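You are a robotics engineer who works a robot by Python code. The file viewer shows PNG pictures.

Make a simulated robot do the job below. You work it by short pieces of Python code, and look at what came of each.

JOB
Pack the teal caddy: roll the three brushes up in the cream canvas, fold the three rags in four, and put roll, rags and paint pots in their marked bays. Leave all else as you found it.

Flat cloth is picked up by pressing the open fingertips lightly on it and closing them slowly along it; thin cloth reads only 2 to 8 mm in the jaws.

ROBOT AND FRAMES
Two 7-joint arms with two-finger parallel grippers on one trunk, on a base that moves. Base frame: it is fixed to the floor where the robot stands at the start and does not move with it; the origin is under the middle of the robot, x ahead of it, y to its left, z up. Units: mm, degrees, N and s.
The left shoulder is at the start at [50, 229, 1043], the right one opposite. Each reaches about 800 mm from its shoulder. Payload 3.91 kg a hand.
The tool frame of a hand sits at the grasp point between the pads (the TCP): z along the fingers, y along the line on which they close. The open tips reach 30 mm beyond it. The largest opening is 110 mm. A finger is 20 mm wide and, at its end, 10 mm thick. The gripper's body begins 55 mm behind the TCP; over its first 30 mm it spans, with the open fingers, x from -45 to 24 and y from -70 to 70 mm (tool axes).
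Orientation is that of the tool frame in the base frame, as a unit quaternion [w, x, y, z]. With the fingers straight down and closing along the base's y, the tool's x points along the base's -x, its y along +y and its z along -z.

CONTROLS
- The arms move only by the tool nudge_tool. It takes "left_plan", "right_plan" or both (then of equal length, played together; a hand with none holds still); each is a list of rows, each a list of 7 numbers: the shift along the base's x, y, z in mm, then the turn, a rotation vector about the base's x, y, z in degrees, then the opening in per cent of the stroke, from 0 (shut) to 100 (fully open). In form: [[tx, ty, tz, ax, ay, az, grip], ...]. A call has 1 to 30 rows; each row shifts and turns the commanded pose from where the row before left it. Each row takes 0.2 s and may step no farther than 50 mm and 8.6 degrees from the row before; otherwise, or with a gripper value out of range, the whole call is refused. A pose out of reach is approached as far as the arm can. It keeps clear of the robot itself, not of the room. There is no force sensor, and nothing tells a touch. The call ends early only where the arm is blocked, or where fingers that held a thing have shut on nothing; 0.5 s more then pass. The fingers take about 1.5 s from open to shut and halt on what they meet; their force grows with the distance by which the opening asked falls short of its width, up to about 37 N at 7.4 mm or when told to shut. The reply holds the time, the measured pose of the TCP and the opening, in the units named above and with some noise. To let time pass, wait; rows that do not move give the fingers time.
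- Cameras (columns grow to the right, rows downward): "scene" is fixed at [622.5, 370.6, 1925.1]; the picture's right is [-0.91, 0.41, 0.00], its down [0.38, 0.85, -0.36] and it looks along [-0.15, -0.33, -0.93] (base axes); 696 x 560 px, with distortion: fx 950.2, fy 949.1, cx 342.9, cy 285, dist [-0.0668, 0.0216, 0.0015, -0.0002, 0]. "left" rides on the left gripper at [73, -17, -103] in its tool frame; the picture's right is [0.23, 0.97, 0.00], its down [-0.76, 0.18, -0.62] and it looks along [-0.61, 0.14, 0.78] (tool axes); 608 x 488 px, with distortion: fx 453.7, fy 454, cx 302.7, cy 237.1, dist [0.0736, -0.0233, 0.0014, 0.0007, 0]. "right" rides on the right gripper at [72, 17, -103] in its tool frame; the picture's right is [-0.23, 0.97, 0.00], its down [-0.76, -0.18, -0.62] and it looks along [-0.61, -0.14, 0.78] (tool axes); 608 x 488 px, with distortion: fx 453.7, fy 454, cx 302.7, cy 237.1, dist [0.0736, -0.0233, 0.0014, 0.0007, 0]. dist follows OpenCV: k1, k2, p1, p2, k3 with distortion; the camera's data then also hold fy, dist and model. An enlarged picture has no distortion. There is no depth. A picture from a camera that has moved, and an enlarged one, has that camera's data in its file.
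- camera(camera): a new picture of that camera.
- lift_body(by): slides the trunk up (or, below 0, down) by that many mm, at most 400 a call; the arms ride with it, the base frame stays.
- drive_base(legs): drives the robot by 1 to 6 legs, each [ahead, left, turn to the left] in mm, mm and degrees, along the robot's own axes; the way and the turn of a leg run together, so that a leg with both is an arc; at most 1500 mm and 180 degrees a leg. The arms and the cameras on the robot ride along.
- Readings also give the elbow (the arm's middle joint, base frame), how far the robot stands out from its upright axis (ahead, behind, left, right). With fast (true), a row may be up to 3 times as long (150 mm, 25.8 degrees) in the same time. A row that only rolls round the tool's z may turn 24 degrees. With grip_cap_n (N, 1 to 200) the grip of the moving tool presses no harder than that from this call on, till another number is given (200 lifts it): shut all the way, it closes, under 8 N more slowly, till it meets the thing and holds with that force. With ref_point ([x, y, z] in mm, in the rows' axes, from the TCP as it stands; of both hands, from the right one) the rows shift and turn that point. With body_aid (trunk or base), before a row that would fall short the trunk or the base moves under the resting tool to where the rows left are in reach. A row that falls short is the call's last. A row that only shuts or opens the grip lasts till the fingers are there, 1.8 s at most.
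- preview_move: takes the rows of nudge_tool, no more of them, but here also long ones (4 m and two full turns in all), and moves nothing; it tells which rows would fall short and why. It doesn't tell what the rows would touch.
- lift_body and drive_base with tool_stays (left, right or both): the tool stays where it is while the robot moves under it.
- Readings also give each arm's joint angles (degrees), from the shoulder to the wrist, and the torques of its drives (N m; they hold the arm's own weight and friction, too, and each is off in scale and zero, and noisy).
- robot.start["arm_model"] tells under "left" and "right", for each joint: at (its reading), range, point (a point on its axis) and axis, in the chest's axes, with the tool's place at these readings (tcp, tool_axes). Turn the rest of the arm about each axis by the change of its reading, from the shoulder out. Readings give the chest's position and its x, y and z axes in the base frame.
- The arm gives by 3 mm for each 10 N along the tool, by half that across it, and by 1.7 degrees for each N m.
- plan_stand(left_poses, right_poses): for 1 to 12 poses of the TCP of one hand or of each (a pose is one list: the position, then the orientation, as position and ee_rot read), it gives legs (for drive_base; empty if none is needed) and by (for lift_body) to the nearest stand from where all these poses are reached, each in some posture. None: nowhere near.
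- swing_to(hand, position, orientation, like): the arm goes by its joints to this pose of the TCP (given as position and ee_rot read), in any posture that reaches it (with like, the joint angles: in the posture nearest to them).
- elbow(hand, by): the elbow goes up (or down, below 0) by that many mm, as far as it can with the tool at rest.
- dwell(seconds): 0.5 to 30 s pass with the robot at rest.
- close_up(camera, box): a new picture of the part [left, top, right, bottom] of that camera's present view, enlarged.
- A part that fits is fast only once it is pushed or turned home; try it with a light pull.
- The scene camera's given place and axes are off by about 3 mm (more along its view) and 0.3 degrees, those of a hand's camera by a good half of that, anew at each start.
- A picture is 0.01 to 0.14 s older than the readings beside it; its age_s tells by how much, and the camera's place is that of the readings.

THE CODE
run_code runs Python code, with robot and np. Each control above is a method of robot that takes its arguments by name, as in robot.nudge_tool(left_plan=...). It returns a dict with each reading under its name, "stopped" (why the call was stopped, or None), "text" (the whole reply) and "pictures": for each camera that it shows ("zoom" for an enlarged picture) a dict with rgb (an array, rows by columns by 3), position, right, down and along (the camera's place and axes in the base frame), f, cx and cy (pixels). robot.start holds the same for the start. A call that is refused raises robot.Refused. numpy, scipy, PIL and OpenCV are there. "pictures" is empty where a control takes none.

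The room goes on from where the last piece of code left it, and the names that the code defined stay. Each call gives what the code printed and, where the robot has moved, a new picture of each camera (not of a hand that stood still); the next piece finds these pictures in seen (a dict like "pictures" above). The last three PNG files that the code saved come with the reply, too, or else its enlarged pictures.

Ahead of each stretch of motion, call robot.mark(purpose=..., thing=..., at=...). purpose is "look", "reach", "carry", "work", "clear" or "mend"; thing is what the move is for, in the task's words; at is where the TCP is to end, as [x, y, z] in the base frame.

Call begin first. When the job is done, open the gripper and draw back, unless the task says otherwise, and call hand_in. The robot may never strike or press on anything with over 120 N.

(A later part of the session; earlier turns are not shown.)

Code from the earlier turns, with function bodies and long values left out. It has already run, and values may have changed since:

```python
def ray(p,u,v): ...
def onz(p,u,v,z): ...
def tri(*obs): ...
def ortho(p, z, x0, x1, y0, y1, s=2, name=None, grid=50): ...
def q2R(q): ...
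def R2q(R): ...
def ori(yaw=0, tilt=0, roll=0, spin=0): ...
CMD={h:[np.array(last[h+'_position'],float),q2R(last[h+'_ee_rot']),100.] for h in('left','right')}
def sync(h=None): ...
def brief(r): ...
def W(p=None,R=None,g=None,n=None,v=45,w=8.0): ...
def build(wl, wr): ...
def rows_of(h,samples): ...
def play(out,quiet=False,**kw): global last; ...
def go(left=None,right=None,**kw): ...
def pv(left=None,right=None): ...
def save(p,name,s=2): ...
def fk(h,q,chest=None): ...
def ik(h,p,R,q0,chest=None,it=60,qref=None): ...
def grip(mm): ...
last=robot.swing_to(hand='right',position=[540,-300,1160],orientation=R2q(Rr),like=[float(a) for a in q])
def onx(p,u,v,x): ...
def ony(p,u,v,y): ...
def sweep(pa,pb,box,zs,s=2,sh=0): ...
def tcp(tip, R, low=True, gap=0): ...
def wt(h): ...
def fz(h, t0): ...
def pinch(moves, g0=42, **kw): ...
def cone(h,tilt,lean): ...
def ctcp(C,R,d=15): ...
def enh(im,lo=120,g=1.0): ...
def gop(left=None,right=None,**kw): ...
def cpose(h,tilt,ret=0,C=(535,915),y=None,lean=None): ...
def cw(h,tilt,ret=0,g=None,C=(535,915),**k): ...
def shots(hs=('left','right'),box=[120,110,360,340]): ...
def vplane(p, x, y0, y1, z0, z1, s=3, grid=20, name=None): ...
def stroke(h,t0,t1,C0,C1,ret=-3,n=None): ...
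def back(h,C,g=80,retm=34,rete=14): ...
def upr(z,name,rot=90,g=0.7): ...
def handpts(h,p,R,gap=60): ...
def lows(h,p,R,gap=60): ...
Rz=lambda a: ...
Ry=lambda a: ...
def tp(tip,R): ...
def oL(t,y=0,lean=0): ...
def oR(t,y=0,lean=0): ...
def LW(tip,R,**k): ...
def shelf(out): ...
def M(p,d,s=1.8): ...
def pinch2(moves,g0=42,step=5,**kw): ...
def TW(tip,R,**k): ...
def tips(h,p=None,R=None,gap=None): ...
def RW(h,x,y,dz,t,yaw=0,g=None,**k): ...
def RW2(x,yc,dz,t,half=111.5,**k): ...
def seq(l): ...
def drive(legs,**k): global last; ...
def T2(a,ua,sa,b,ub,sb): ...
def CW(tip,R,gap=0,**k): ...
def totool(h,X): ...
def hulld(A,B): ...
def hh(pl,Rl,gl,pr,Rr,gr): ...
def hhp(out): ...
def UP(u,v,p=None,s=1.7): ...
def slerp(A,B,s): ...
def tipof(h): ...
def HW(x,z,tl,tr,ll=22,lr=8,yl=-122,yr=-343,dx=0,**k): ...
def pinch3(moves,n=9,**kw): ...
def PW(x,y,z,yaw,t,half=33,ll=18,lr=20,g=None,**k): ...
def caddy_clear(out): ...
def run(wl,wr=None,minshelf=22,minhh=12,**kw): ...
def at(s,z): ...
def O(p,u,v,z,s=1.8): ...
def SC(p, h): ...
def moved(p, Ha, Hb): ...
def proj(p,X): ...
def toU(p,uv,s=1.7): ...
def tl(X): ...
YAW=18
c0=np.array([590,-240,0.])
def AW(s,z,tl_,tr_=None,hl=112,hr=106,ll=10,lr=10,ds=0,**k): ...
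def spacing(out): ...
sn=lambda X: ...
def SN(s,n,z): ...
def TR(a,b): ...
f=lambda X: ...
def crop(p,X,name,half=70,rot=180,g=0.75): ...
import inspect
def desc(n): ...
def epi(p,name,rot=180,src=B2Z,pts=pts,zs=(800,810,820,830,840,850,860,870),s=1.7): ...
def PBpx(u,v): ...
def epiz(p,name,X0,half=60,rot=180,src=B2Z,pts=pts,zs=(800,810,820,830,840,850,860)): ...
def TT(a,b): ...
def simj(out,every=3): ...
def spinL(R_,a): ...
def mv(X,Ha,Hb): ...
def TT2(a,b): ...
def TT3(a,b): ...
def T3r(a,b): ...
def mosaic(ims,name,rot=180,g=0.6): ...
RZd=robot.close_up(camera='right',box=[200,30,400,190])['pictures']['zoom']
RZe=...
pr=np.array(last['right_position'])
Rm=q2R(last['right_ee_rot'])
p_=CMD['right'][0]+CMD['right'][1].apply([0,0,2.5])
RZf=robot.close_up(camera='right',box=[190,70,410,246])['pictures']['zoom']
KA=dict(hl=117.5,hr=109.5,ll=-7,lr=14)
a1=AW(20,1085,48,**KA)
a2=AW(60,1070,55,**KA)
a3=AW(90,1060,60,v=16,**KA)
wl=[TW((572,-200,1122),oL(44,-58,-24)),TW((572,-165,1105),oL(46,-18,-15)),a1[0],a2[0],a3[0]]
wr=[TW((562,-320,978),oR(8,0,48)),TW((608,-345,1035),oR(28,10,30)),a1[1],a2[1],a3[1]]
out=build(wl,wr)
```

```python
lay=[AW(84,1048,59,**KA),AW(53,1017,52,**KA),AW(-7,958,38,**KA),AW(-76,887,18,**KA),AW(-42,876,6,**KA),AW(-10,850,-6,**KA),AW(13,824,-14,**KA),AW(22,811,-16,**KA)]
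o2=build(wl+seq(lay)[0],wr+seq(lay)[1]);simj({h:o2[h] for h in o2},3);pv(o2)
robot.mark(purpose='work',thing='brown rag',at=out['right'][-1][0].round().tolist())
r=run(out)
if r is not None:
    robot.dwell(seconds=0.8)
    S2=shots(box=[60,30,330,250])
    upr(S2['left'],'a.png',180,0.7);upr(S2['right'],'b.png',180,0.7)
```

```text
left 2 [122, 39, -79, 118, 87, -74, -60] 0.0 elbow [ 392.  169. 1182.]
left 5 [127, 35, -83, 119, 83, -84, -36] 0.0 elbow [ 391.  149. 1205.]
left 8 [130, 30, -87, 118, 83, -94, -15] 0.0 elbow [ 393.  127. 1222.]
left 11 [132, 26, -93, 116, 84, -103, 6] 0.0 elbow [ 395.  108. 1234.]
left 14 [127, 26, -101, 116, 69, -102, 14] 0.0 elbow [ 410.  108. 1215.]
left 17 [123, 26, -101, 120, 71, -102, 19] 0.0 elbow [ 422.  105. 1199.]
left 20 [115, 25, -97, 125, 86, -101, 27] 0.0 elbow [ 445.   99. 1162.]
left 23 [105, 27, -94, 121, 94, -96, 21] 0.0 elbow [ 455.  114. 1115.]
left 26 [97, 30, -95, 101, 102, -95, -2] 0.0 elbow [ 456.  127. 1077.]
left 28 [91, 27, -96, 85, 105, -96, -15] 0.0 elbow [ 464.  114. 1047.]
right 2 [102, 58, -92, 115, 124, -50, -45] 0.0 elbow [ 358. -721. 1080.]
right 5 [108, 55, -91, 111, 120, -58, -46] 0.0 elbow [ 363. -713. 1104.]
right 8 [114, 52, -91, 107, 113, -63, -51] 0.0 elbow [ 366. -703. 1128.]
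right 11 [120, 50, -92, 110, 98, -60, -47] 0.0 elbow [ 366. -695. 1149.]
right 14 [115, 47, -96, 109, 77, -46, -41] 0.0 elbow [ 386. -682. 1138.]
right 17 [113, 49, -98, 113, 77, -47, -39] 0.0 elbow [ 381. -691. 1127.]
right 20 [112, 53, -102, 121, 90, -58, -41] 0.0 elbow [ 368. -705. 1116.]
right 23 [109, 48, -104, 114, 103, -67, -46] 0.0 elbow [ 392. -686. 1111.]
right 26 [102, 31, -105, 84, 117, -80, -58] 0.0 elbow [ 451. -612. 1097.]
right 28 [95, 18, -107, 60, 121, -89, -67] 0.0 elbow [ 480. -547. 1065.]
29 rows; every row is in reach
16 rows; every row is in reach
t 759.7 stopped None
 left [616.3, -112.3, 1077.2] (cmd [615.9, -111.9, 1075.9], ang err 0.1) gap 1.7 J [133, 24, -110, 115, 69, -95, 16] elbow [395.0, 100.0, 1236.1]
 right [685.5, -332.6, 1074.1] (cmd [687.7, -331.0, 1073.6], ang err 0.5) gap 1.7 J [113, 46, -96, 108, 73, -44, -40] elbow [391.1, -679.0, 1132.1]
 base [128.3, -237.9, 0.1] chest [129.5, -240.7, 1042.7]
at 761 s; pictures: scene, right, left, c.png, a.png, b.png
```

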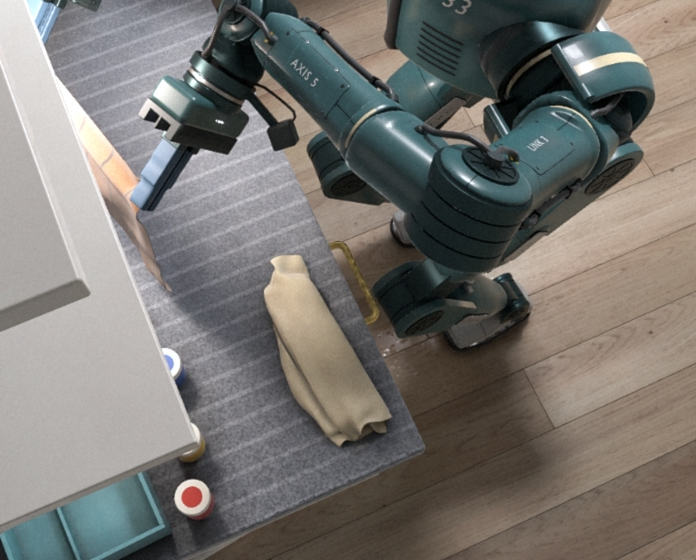

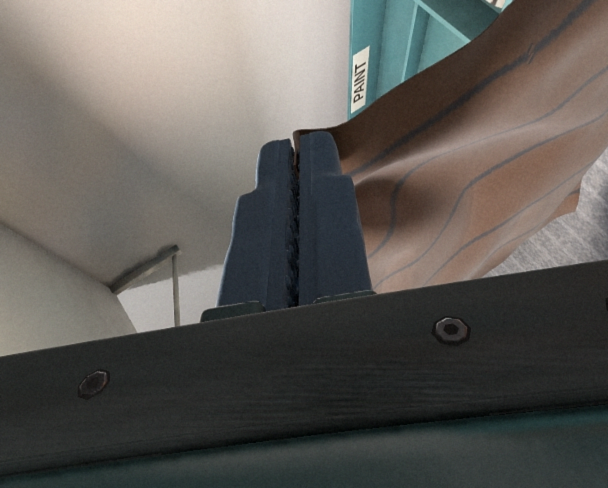

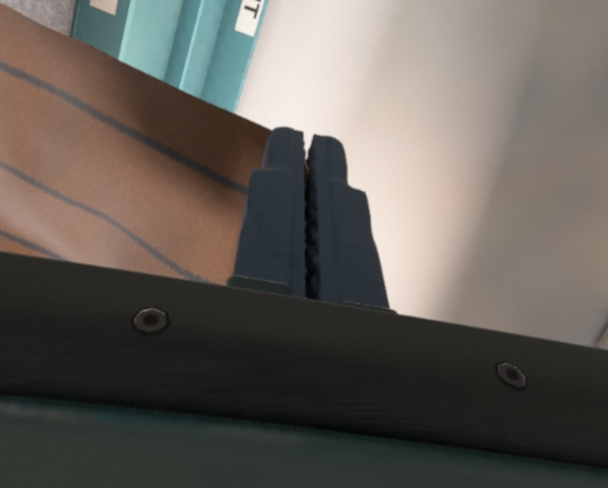

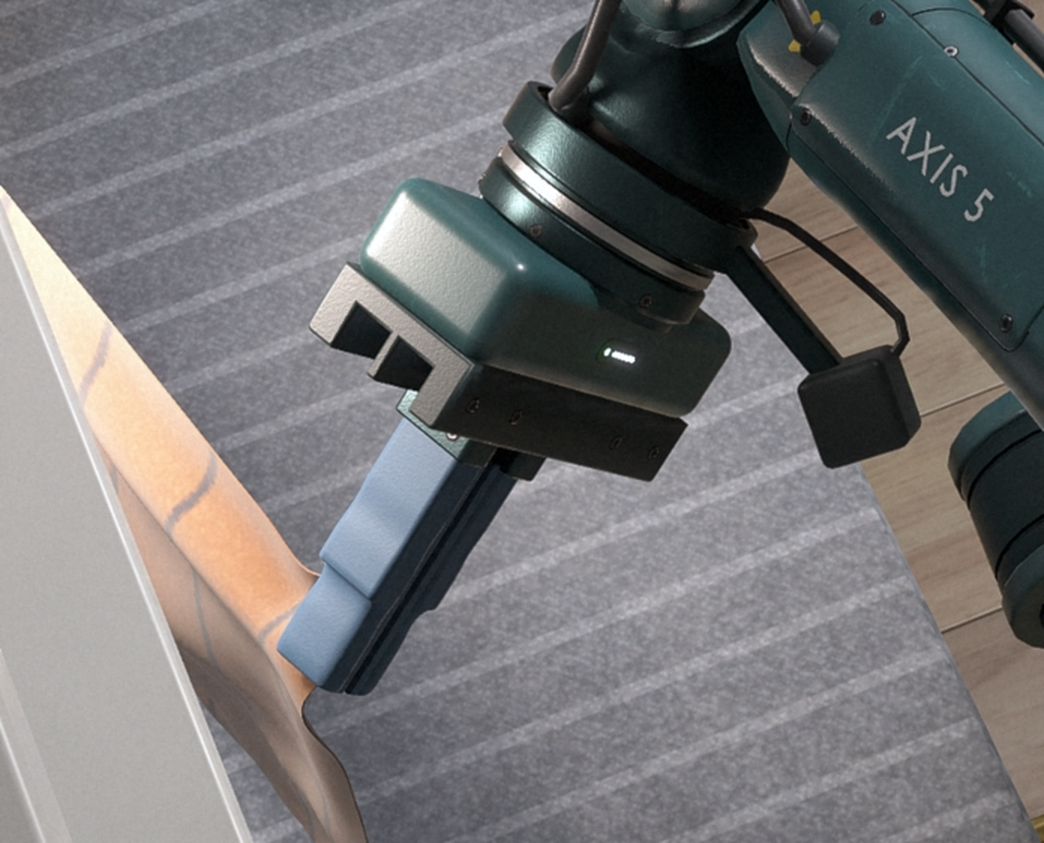

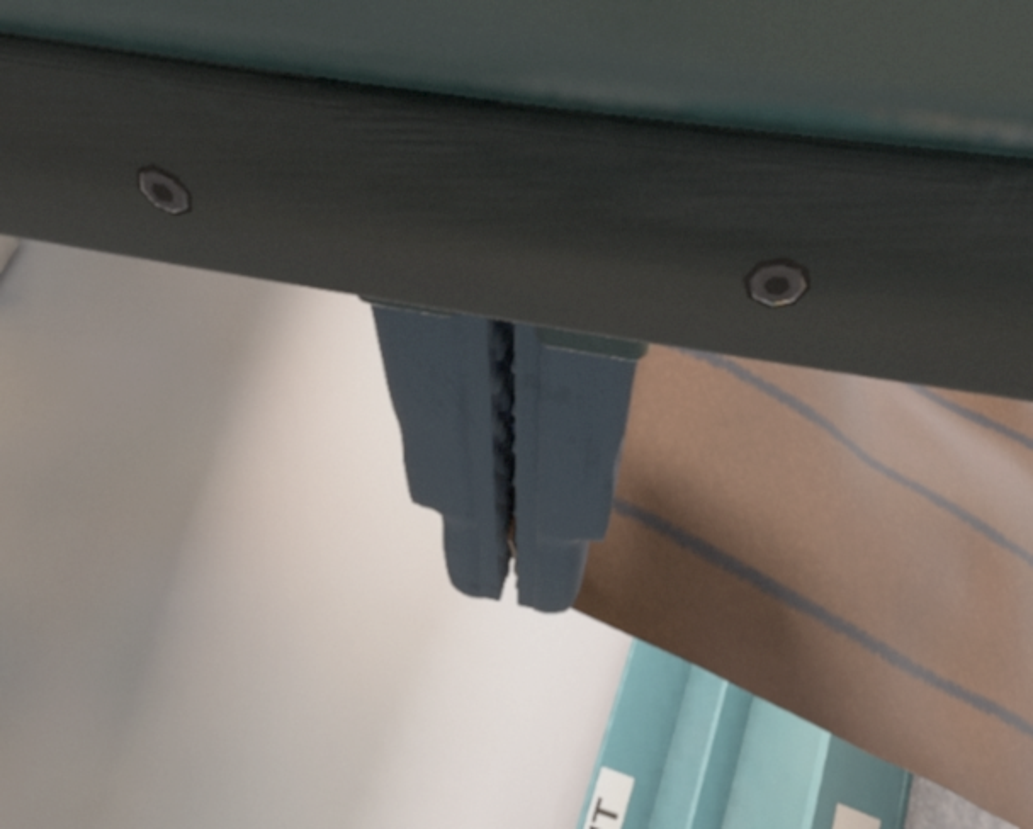

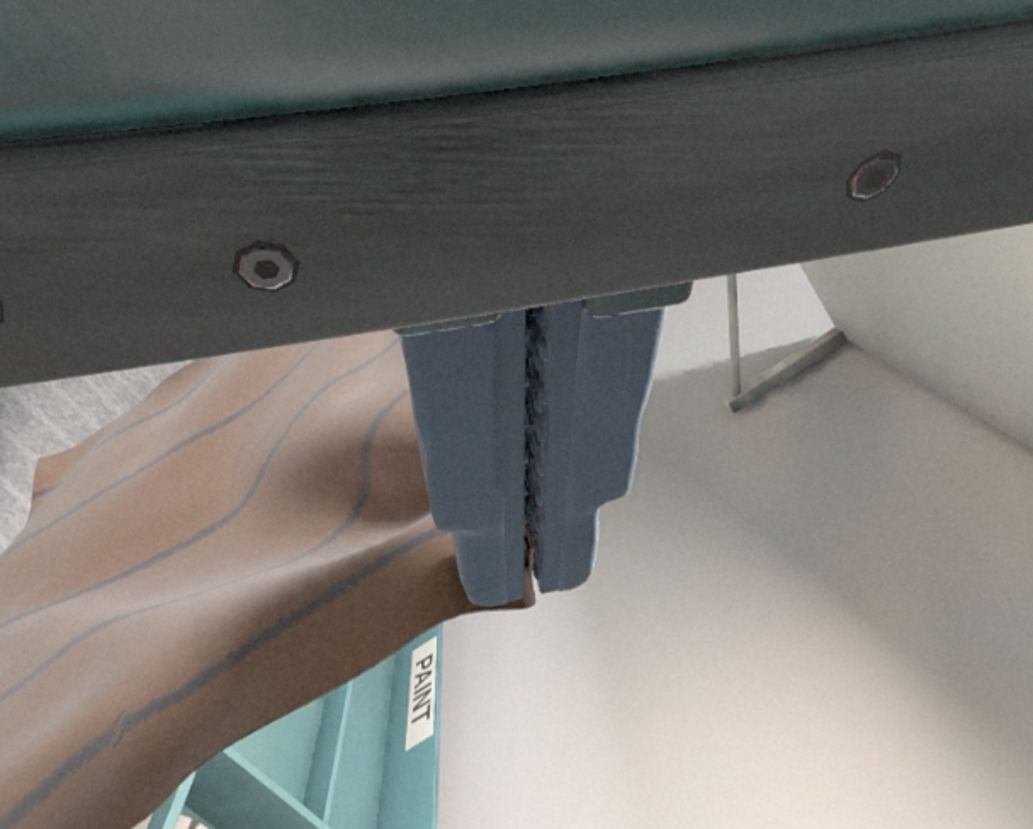

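```python
SZ=robot.close_up(camera='scene',box=[100,200,220,310])['pictures']['zoom'];save(SZ,'a.png',1.5)
RZ=robot.close_up(camera='right',box=[488,150,608,246])['pictures']['zoom'];save(RZ,'b.png',1.5)
print(tri((SC(seen['scene'],'right'),170,293),(S2['right'],*UP(36,458,S2['right']))))
```

```text
(array([647.2, -97. , 834.7]), [4.8, 4.8])
at 762 s; pictures: a.png, b.png
```

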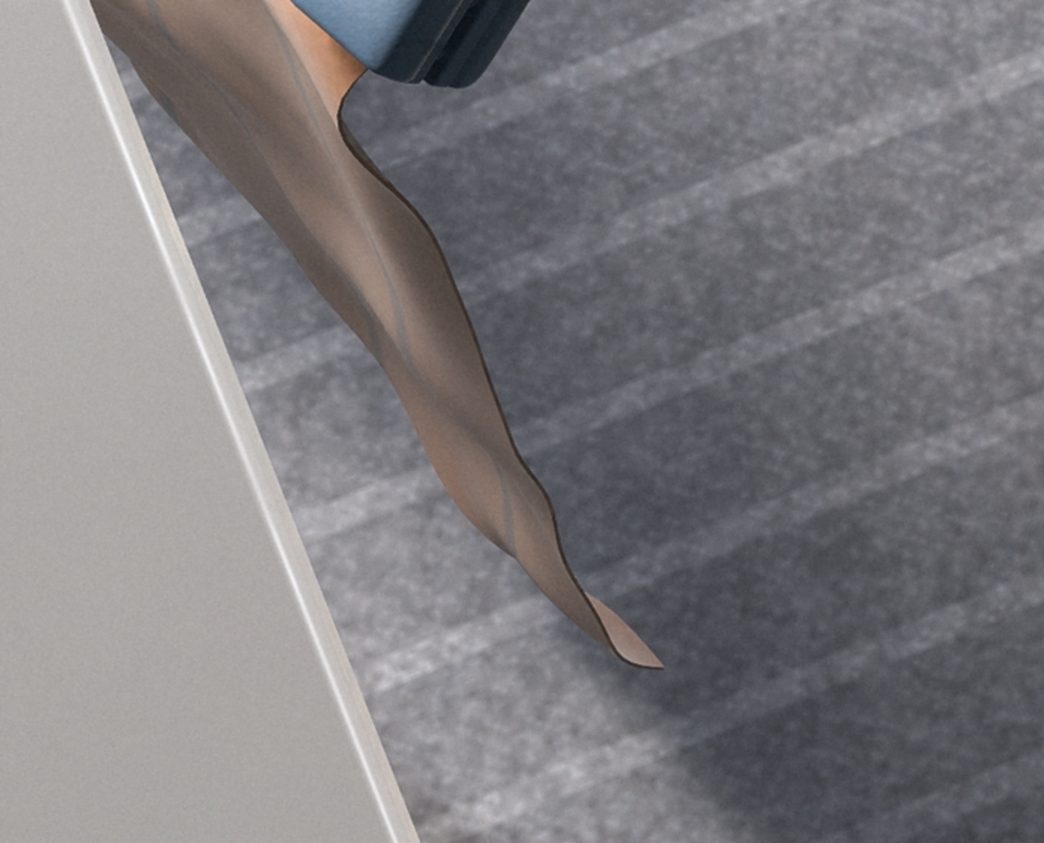

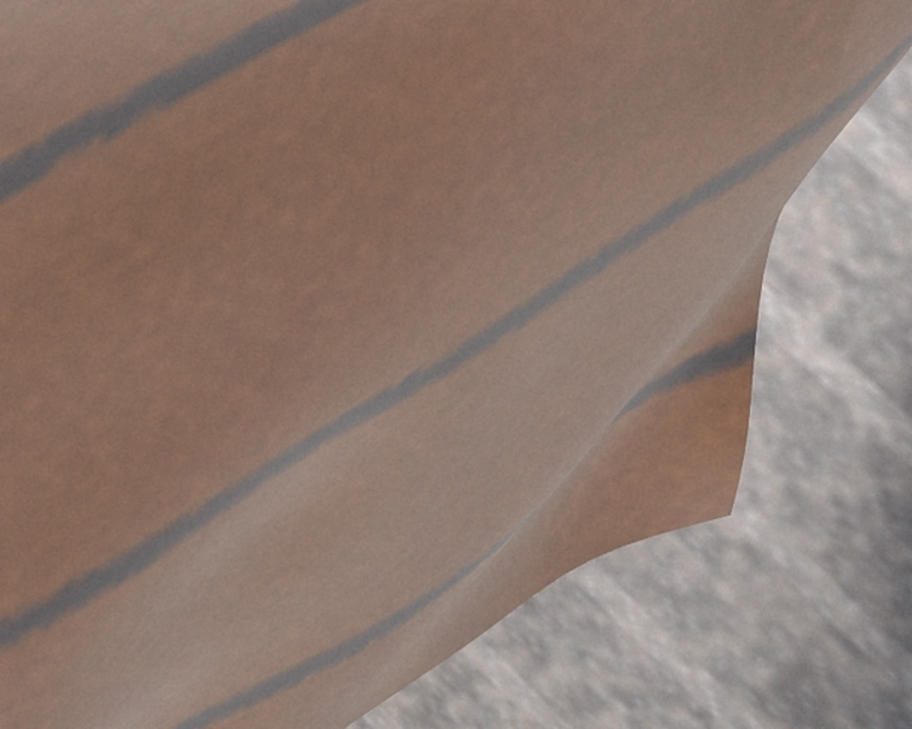

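```python
lay=[AW(82,1046,59,v=14,**KA),AW(46,1018,52,v=22,**KA),AW(-13,958,38,v=30,**KA),AW(-79,887,18,v=28,**KA)]
out=build(*seq(lay));hhp(out)
for h in out:
    q=handpts(h,*out[h][-1][:2],2);print(h,{k:v[v[:,2].argmin()].round().tolist() for k,v in q.items()})
robot.mark(purpose='work',thing='brown rag',at=out['right'][-1][0].round().tolist())
r=run(out)
if r is not None:
    S3=shots(box=[60,90,300,340])
    upr(S3['left'],'a.png',180,0.7);upr(S3['right'],'b.png',180,0.7)
```

```text
hand-hand (142, 'body', 'body', 0)
left {'body': [401.0, -212.0, 944.0], 'cam': [397.0, -140.0, 1002.0], 'fing': [474.0, -165.0, 884.0], 'wrist': [388.0, -205.0, 1042.0]}
right {'body': [476.0, -438.0, 937.0], 'cam': [526.0, -505.0, 970.0], 'fing': [544.0, -380.0, 881.0], 'wrist': [492.0, -469.0, 1033.0]}
11 rows; every row is in reach
t 764.8 stopped None
 left [471.1, -159.0, 917.8] (cmd [470.9, -159.0, 916.3], ang err 0.2) gap 1.7 J [117, 23, -103, 126, 96, -89, 29] elbow [442.0, 92.1, 1171.1]
 right [540.2, -380.6, 913.9] (cmd [542.4, -378.2, 913.7], ang err 0.5) gap 1.7 J [110, 54, -104, 123, 97, -64, -42] elbow [366.0, -710.0, 1106.0]
 base [128.3, -237.9, 0.1] chest [129.5, -240.7, 1041.8]
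at 765 s; pictures: scene, right, left, c.png, a.png, b.png
```

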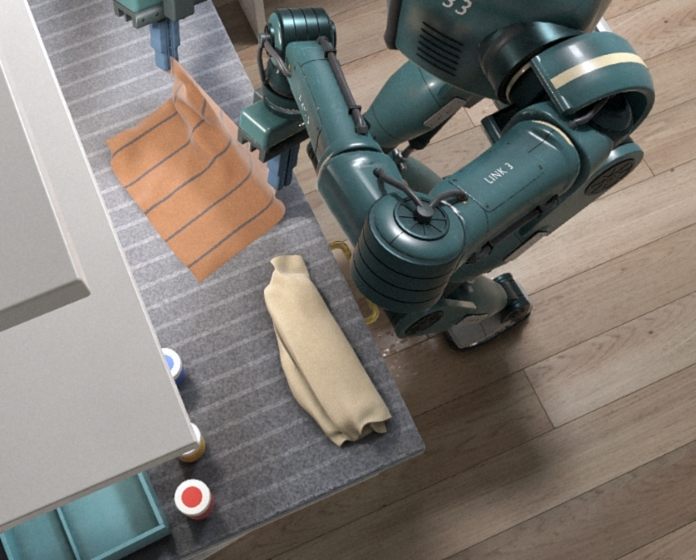

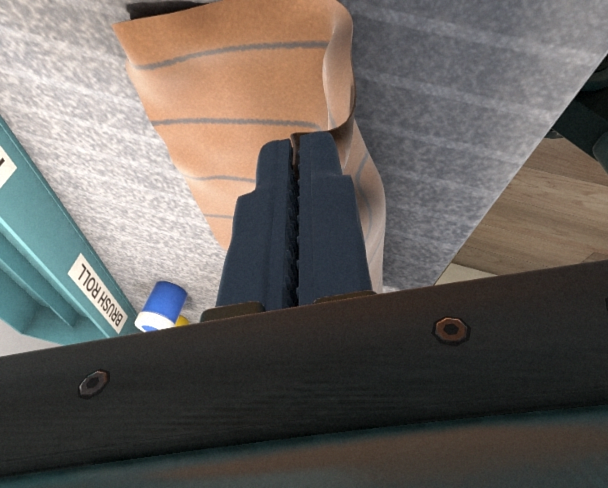

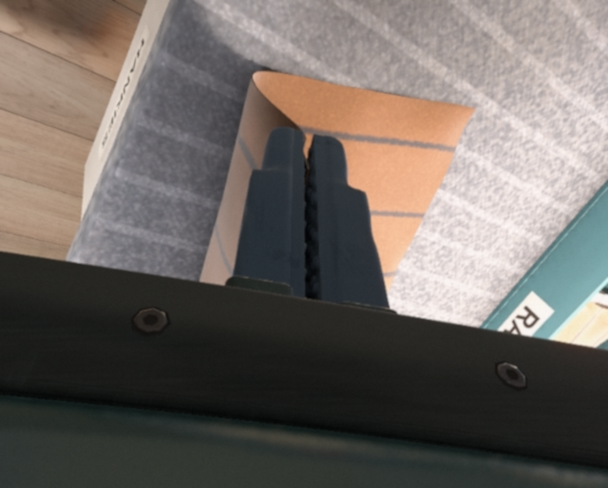

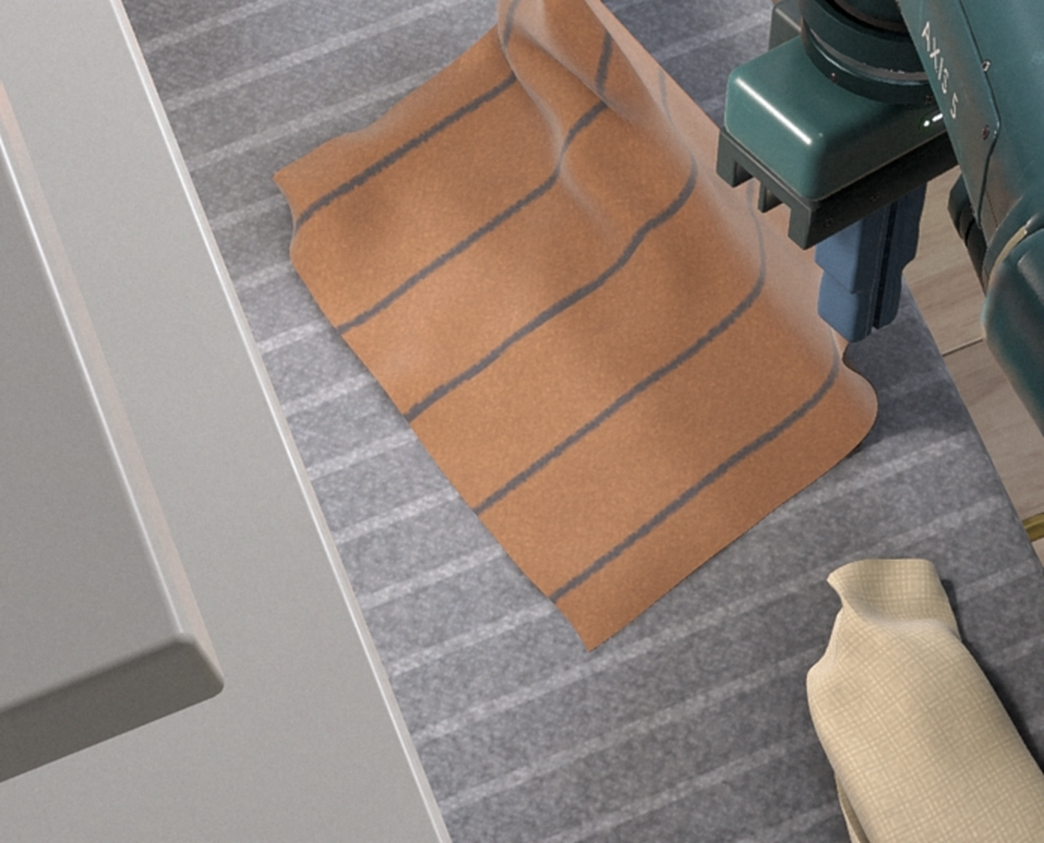

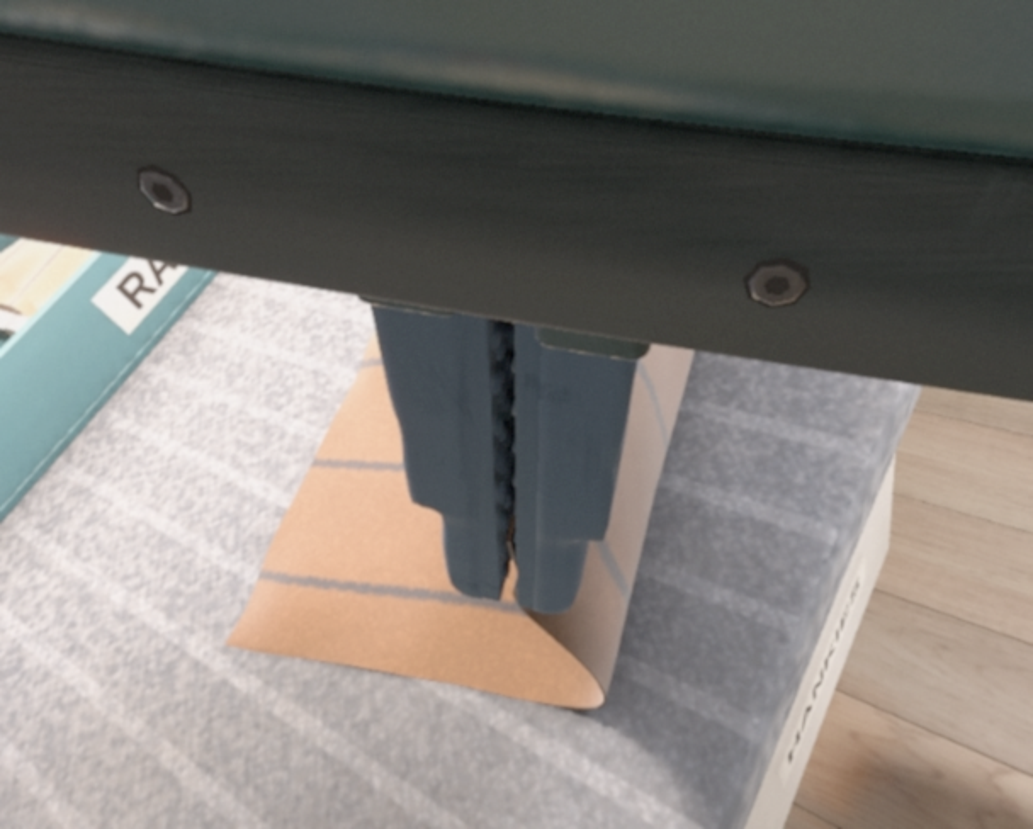

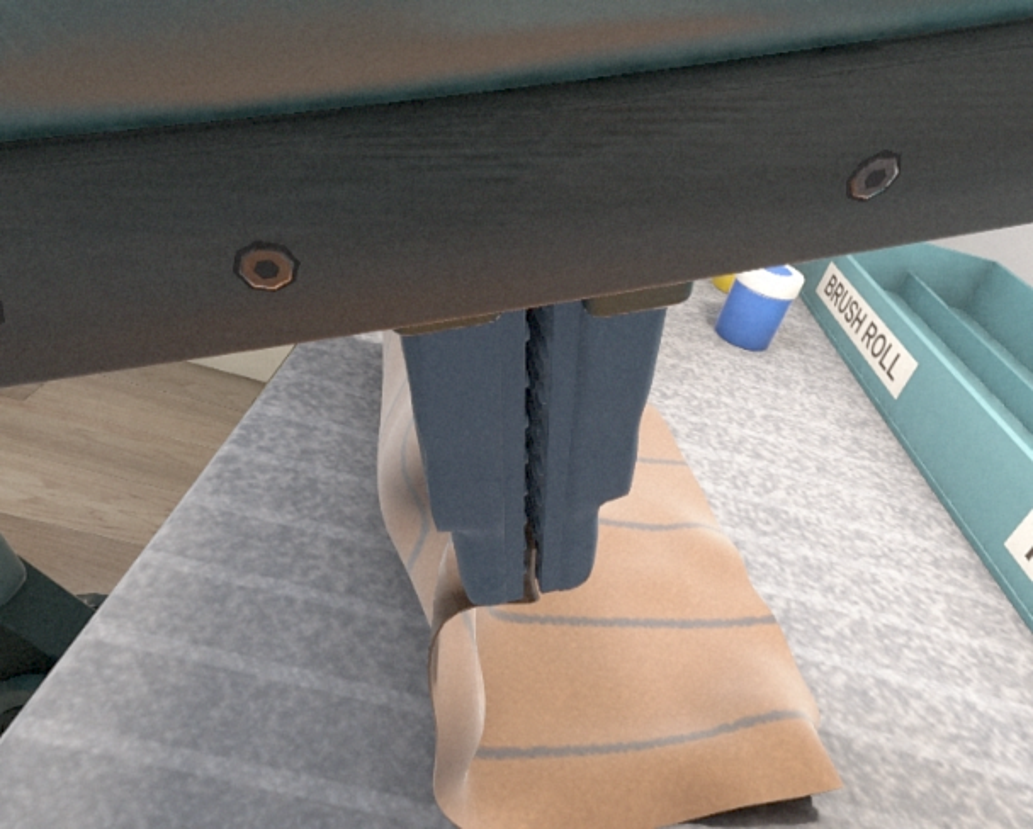

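```python
Zl=SC(S3['z'],'left');Zr=SC(S3['z'],'right')
X,e=tri((Zl,590/1.5,650/1.5),(S3['left'],*UP(227,642,S3['left'])));print('E',X,e,sn(X))
X,e=tri((Zr,274/1.5,176/1.5),(S3['right'],*UP(843,790,S3['right'])));print('B',X,e,sn(X))
for n,a,b in [('r1',(296,227),(812,717)),('r2',(335,332),(776,620)),('r3',(409,418),(718,528))]:
    X,e=tri((Zr,a[0]/1.5,a[1]/1.5),(S3['right'],*UP(*b,S3['right'])));print(n,X,e,sn(X))
for n,a,b in [('l1',(553,597),(260,576)),('l2',(478,513),(314,463))]:
    X,e=tri((Zl,a[0]/1.5,a[1]/1.5),(S3['left'],*UP(*b,S3['left'])));print(n,X,e,sn(X))
for uv in [(590,650),(700,565),(800,495),(860,447)]: print('left side',sn(O(Zl,*uv,802,1.5)))
for uv in [(274,176),(360,130),(440,72),(495,28)]: print('right side',sn(O(Zr,*uv,803,1.5)))
for h in CMD:
    c=CMD[h][0]+CMD[h][1].apply([9.5,0,11] if h=='left' else [10,0,9]);print(h,'corner',sn(c),c[2].round(1),'tip',sn(tipof(h)))
print(sn(onz(S3['left'],*UP(227,642,S3['left']),802)),sn(onz(S3['right'],*UP(776,620,S3['right']),801)))
```

```text
E [ 610.9 -106.5  802.9] [0.1, 0.1] (61.1, 120.5)
B [ 657.4 -346.2  811.3] [0.4, 0.4] (31.3, -121.8)
r1 [ 656.4 -321.9  809. ] [0.2, 0.2] (37.8, -98.4)
r2 [ 657.8 -275.6  801.8] [0.2, 0.2] (53.5, -54.8)
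r3 [ 643.3 -228.9  800.6] [0.7, 0.7] (54.1, -5.9)
l1 [ 615.9 -131.   804.4] [0.8, 0.8] (58.3, 95.7)
l2 [ 630.2 -177.2  802. ] [0.2, 0.2] (57.6, 47.3)
left side (61.0, 120.2)
left side (7.7, 121.1)
left side (-39.9, 124.3)
left side (-70.4, 124.3)
right side (29.6, -126.6)
right side (-9.0, -120.4)
right side (-49.7, -120.2)
right side (-79.2, -121.6)
left corner (-85.2, 124.6) 907.0 tip (-79.0, 117.5)
right corner (-84.5, -124.3) 903.1 tip (-79.0, -109.5)
(62.0, 120.2) (54.1, -54.1)
at 765 s; pictures: none, as the robot has not moved
```

```python
RZ=robot.close_up(camera='right',box=[90,0,250,128])['pictures']['zoom'];upr(RZ,'a.png',180,0.45)
SZ=robot.close_up(camera='scene',box=[95,90,195,170])['pictures']['zoom'];upr(SZ,'b.png',0,0.7)
```

```text
at 765 s; pictures: a.png, b.png
```

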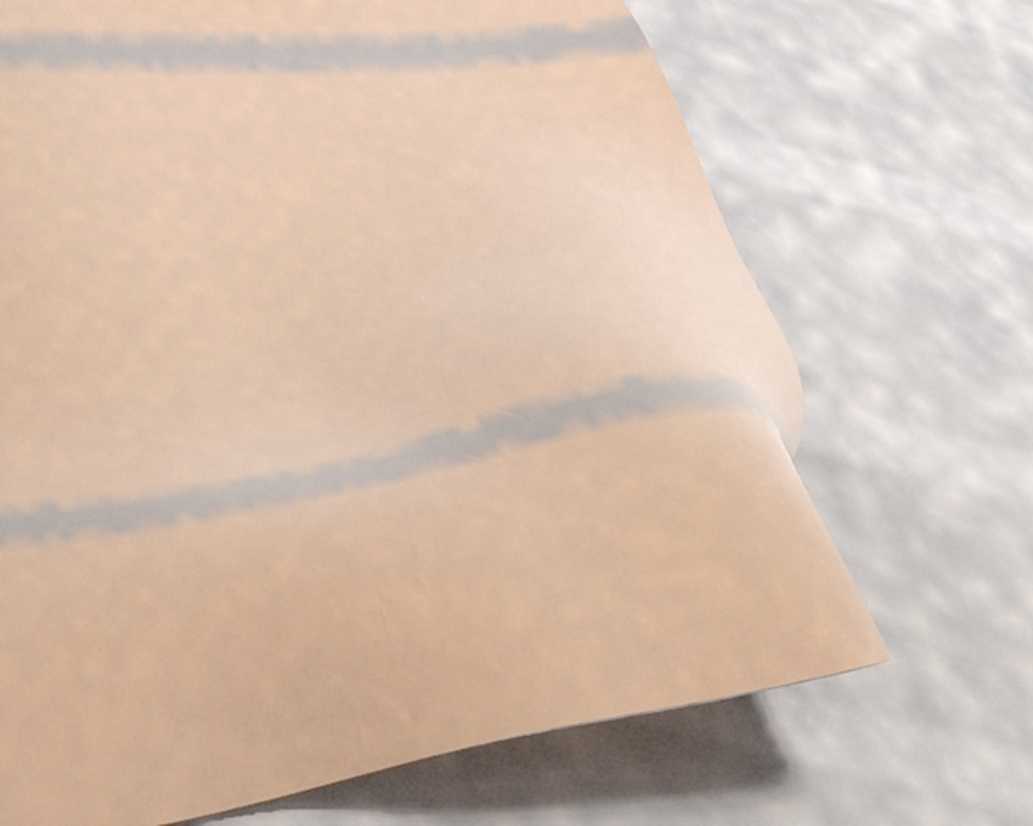

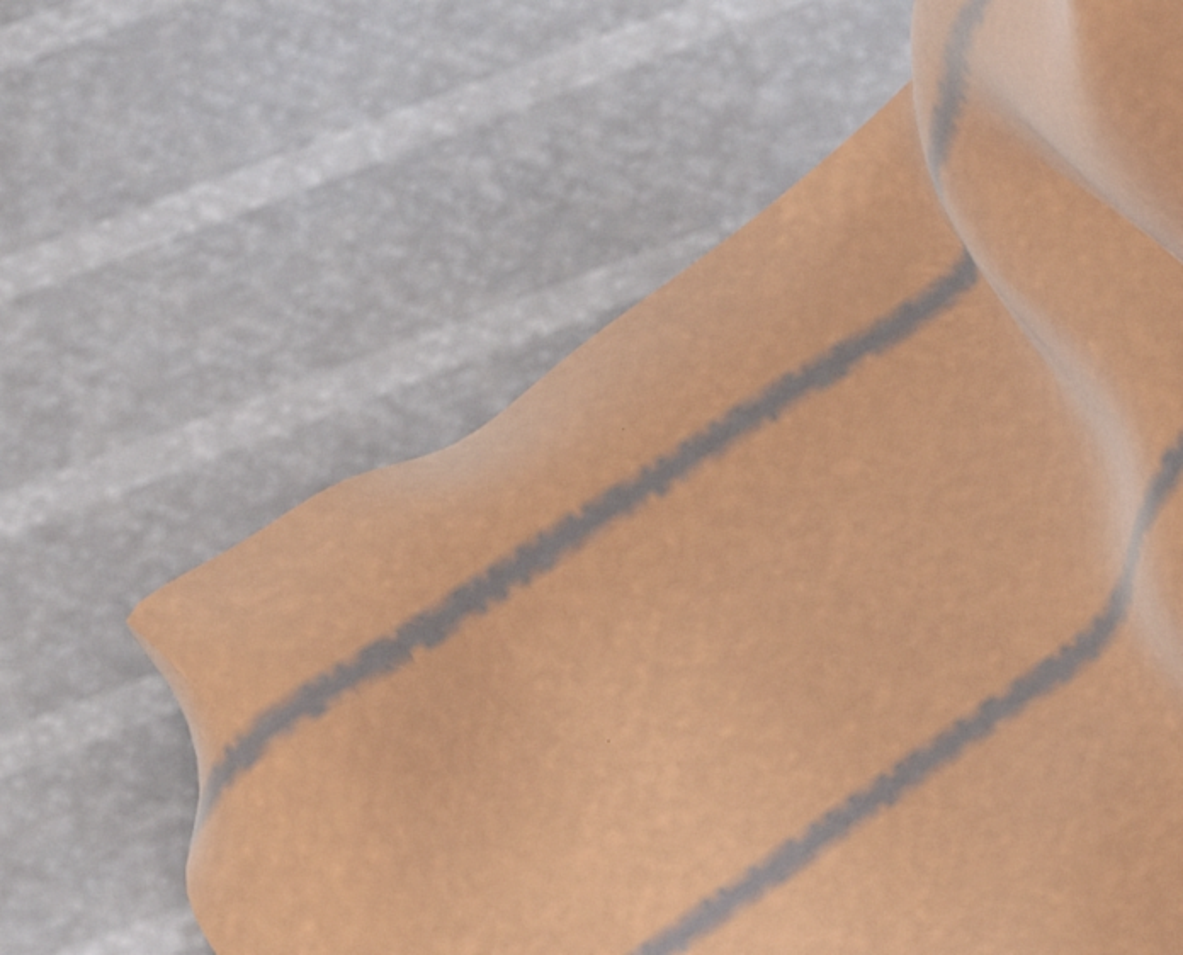

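```python
lay=[AW(-13,958,38,v=40,**KA),AW(50,1020,52,v=40,**KA),AW(96,1050,59,v=28,**KA),AW(104,1044,60,n=2,**KA),AW(96,1022,57,v=14,**KA),AW(74,1010,54,v=14,**KA),AW(14,1001,46,v=20,**KA),AW(-28,952,36,v=30,**KA),AW(-76,887,18,v=28,**KA)]
out=build(*seq(lay))
robot.mark(purpose='mend',thing='brown rag',at=out['right'][-1][0].round().tolist())
r=run(out)
if r is not None:
    S3=shots(box=[60,90,300,340])
    upr(S3['left'],'a.png',180,0.7);upr(S3['right'],'b.png',180,0.7)
```

```text
22 rows; every row is in reach
t 769.9 stopped None
 left [473.7, -157.3, 917.9] (cmd [473.8, -158.1, 916.3], ang err 0.3) gap 1.7 J [116, 24, -102, 126, 96, -89, 28] elbow [442.9, 95.0, 1168.1]
 right [542.9, -379.6, 914.0] (cmd [545.2, -377.3, 913.7], ang err 0.5) gap 1.7 J [111, 54, -104, 122, 97, -64, -42] elbow [368.1, -707.9, 1108.1]
 base [128.3, -237.9, 0.1] chest [129.4, -240.7, 1042.0]
at 770 s; pictures: scene, right, c.png, a.png, b.png
```

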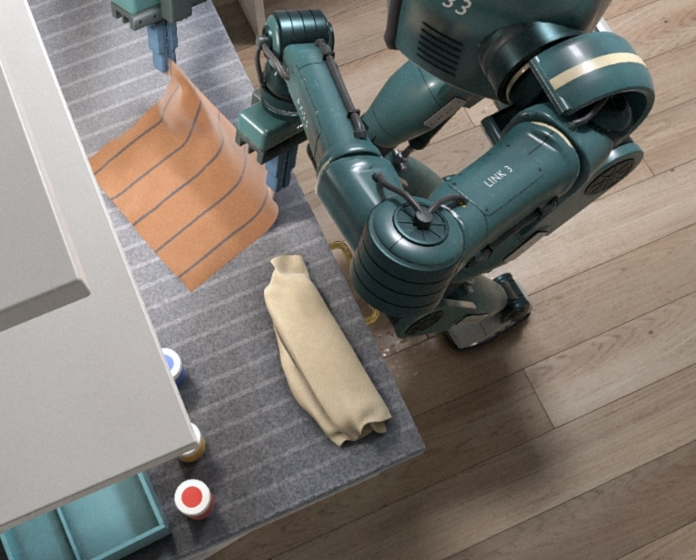

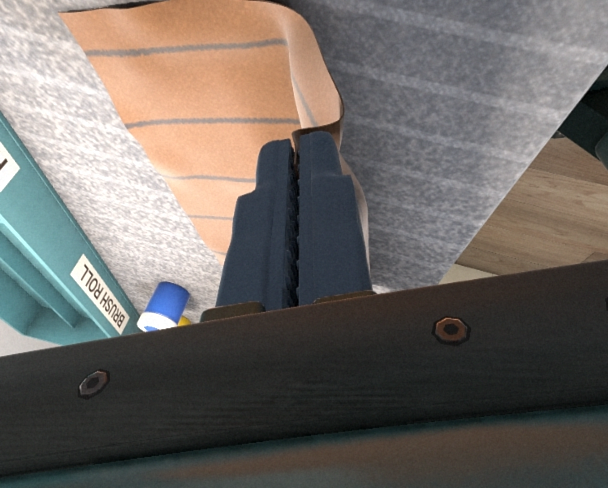

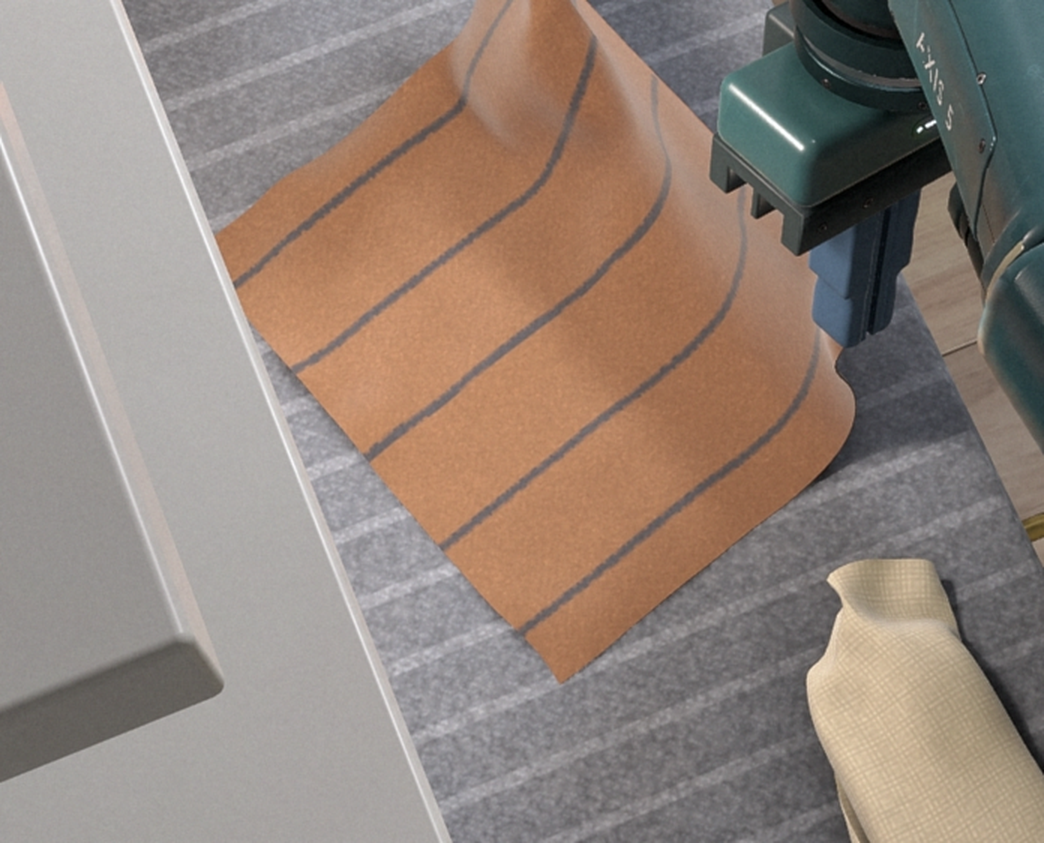

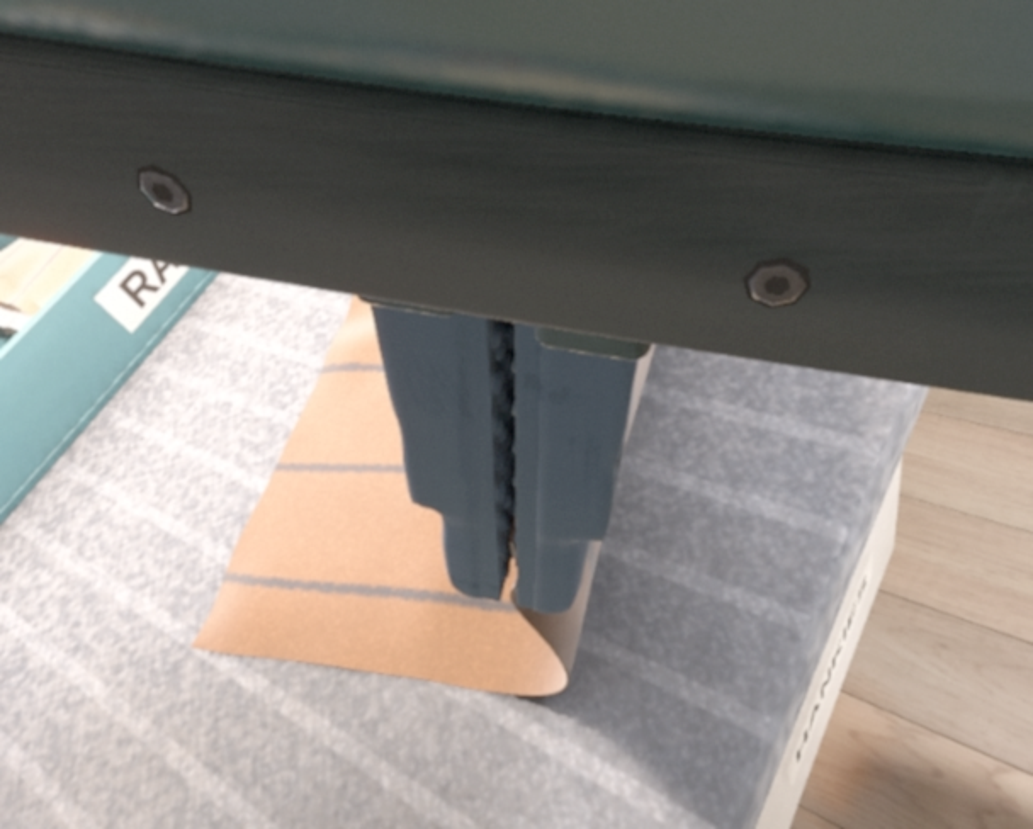

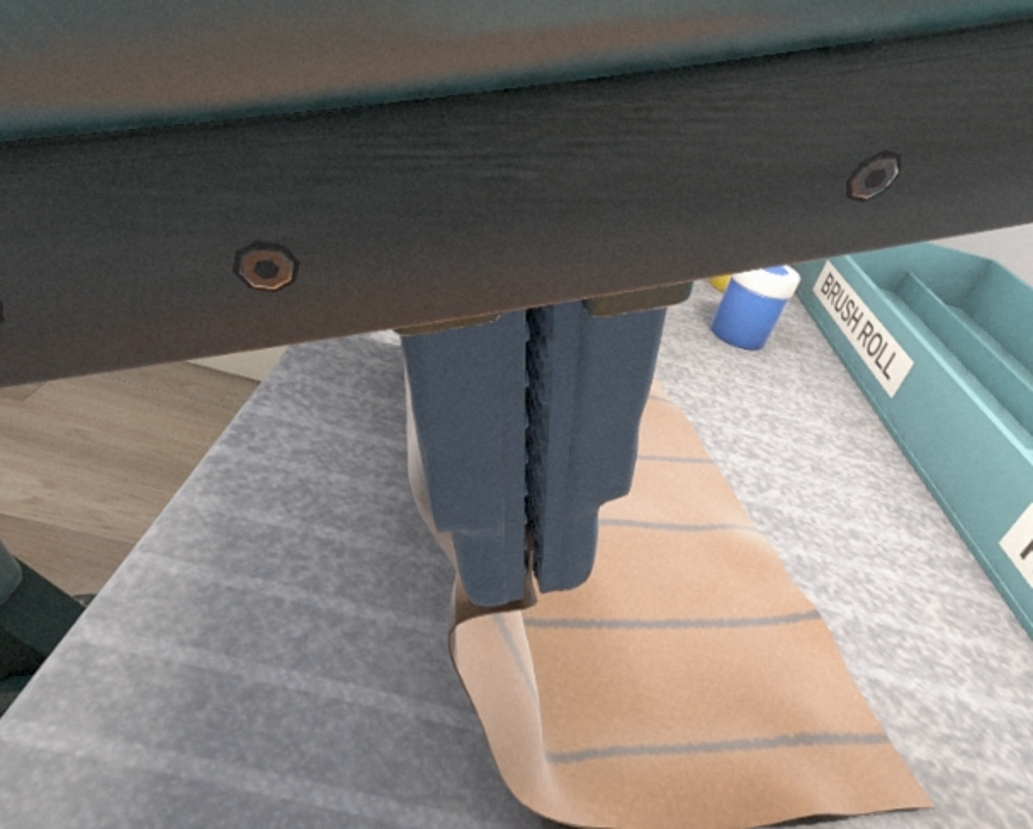

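```python
Zl=SC(S3['z'],'left');Zr=SC(S3['z'],'right')
for n,a,b in [('E',(562,684),(193,645)),('l1',(523,633),(224,577)),('l2',(441,548),(275,467)),('mid',(368,460),(318,369))]:
    X,e=tri((Zl,a[0]/1.5,a[1]/1.5),(S3['left'],*UP(*b,S3['left'])));print(n,X,e,sn(X))
for n,a,b in [('r1',(234,286),(889,740)),('r2',(292,372),(818,616)),('mid',(368,460),(755,527))]:
    X,e=tri((Zr,a[0]/1.5,a[1]/1.5),(S3['right'],*UP(*b,S3['right'])));print(n,X,e,sn(X))
print('B',[sn(onz(S3['right'],*UP(934,806,S3['right']),z)) for z in(801,804)])
for uv in [(562,684),(690,575),(790,497)]: print('left side',sn(O(Zl,*uv,802,1.5)))
for uv in [(217,232),(330,152),(440,55)]: print('right side',sn(O(Zr,*uv,803,1.5)))
```

```text
E [625.7 -98.7 801.9] [0.4, 0.4] (77.6, 123.4)
l1 [ 631.8 -123.   803.8] [0.2, 0.2] (75.9, 98.4)
l2 [ 648.2 -168.8  802. ] [0.5, 0.5] (77.4, 49.7)
mid [ 661.5 -214.8  803.9] [0.2, 0.2] (75.8, 1.9)
r1 [ 689.3 -313.5  799.7] [1.5, 1.5] (71.7, -100.6)
r2 [ 679.  -266.2  801.2] [0.2, 0.2] (76.5, -52.4)
mid [ 664.1 -219.   799.4] [0.5, 0.5] (77.0, -2.9)
B [(72.4, -123.2), (69.2, -124.6)]
left side (77.6, 123.9)
left side (13.2, 121.8)
left side (-36.4, 122.4)
right side (61.9, -121.4)
right side (6.2, -120.4)
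right side (-54.6, -126.5)
at 770 s; pictures: none, as the robot has not moved
```

```python
KB=dict(KA,ds=1.2)
fold=[AW(-34,877,6,v=24,**KB),AW(-2,851,-6,v=22,**KB),AW(21.5,824,-14,v=18,**KB),AW(30.5,811,-16,v=10,**KB)]
out=build(*seq(fold));simj(out,4)
robot.mark(purpose='work',thing='brown rag',at=out['right'][-1][0].round().tolist())
r=run(out)
if r is not None:
    S3=shots(box=[60,90,300,340])
    upr(S3['left'],'a.png',180,0.7);upr(S3['right'],'b.png',180,0.7)
```

```text
left 3 [109, 29, -103, 109, 103, -88, 5] 0.0 elbow [ 446.  122. 1128.]
left 7 [101, 28, -104, 91, 109, -90, -12] 0.0 elbow [ 458.  116. 1091.]
left 10 [97, 26, -104, 83, 111, -91, -19] 0.2 elbow [ 465.  107. 1072.]
right 3 [106, 38, -104, 96, 112, -74, -54] 0.0 elbow [ 429. -643. 1107.]
right 7 [99, 23, -105, 71, 119, -85, -63] 0.0 elbow [ 469. -575. 1081.]
right 10 [95, 16, -106, 57, 121, -90, -69] 0.0 elbow [ 482. -539. 1062.]
11 rows; every row is in reach
t 772.9 stopped None
 left [592.4, -119.8, 841.8] (cmd [592.8, -119.4, 840.6], ang err 0.4) gap 1.7 J [97, 26, -104, 83, 110, -92, -19] elbow [465.0, 107.0, 1071.2]
 right [658.4, -341.9, 838.7] (cmd [661.6, -339.5, 838.0], ang err 0.5) gap 1.7 J [95, 18, -106, 59, 120, -90, -68] elbow [480.8, -544.0, 1061.9]
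 base [128.3, -237.9, 0.1] chest [129.2, -240.8, 1041.5]
at 773 s; pictures: scene, right, left, c.png, a.png, b.png
```

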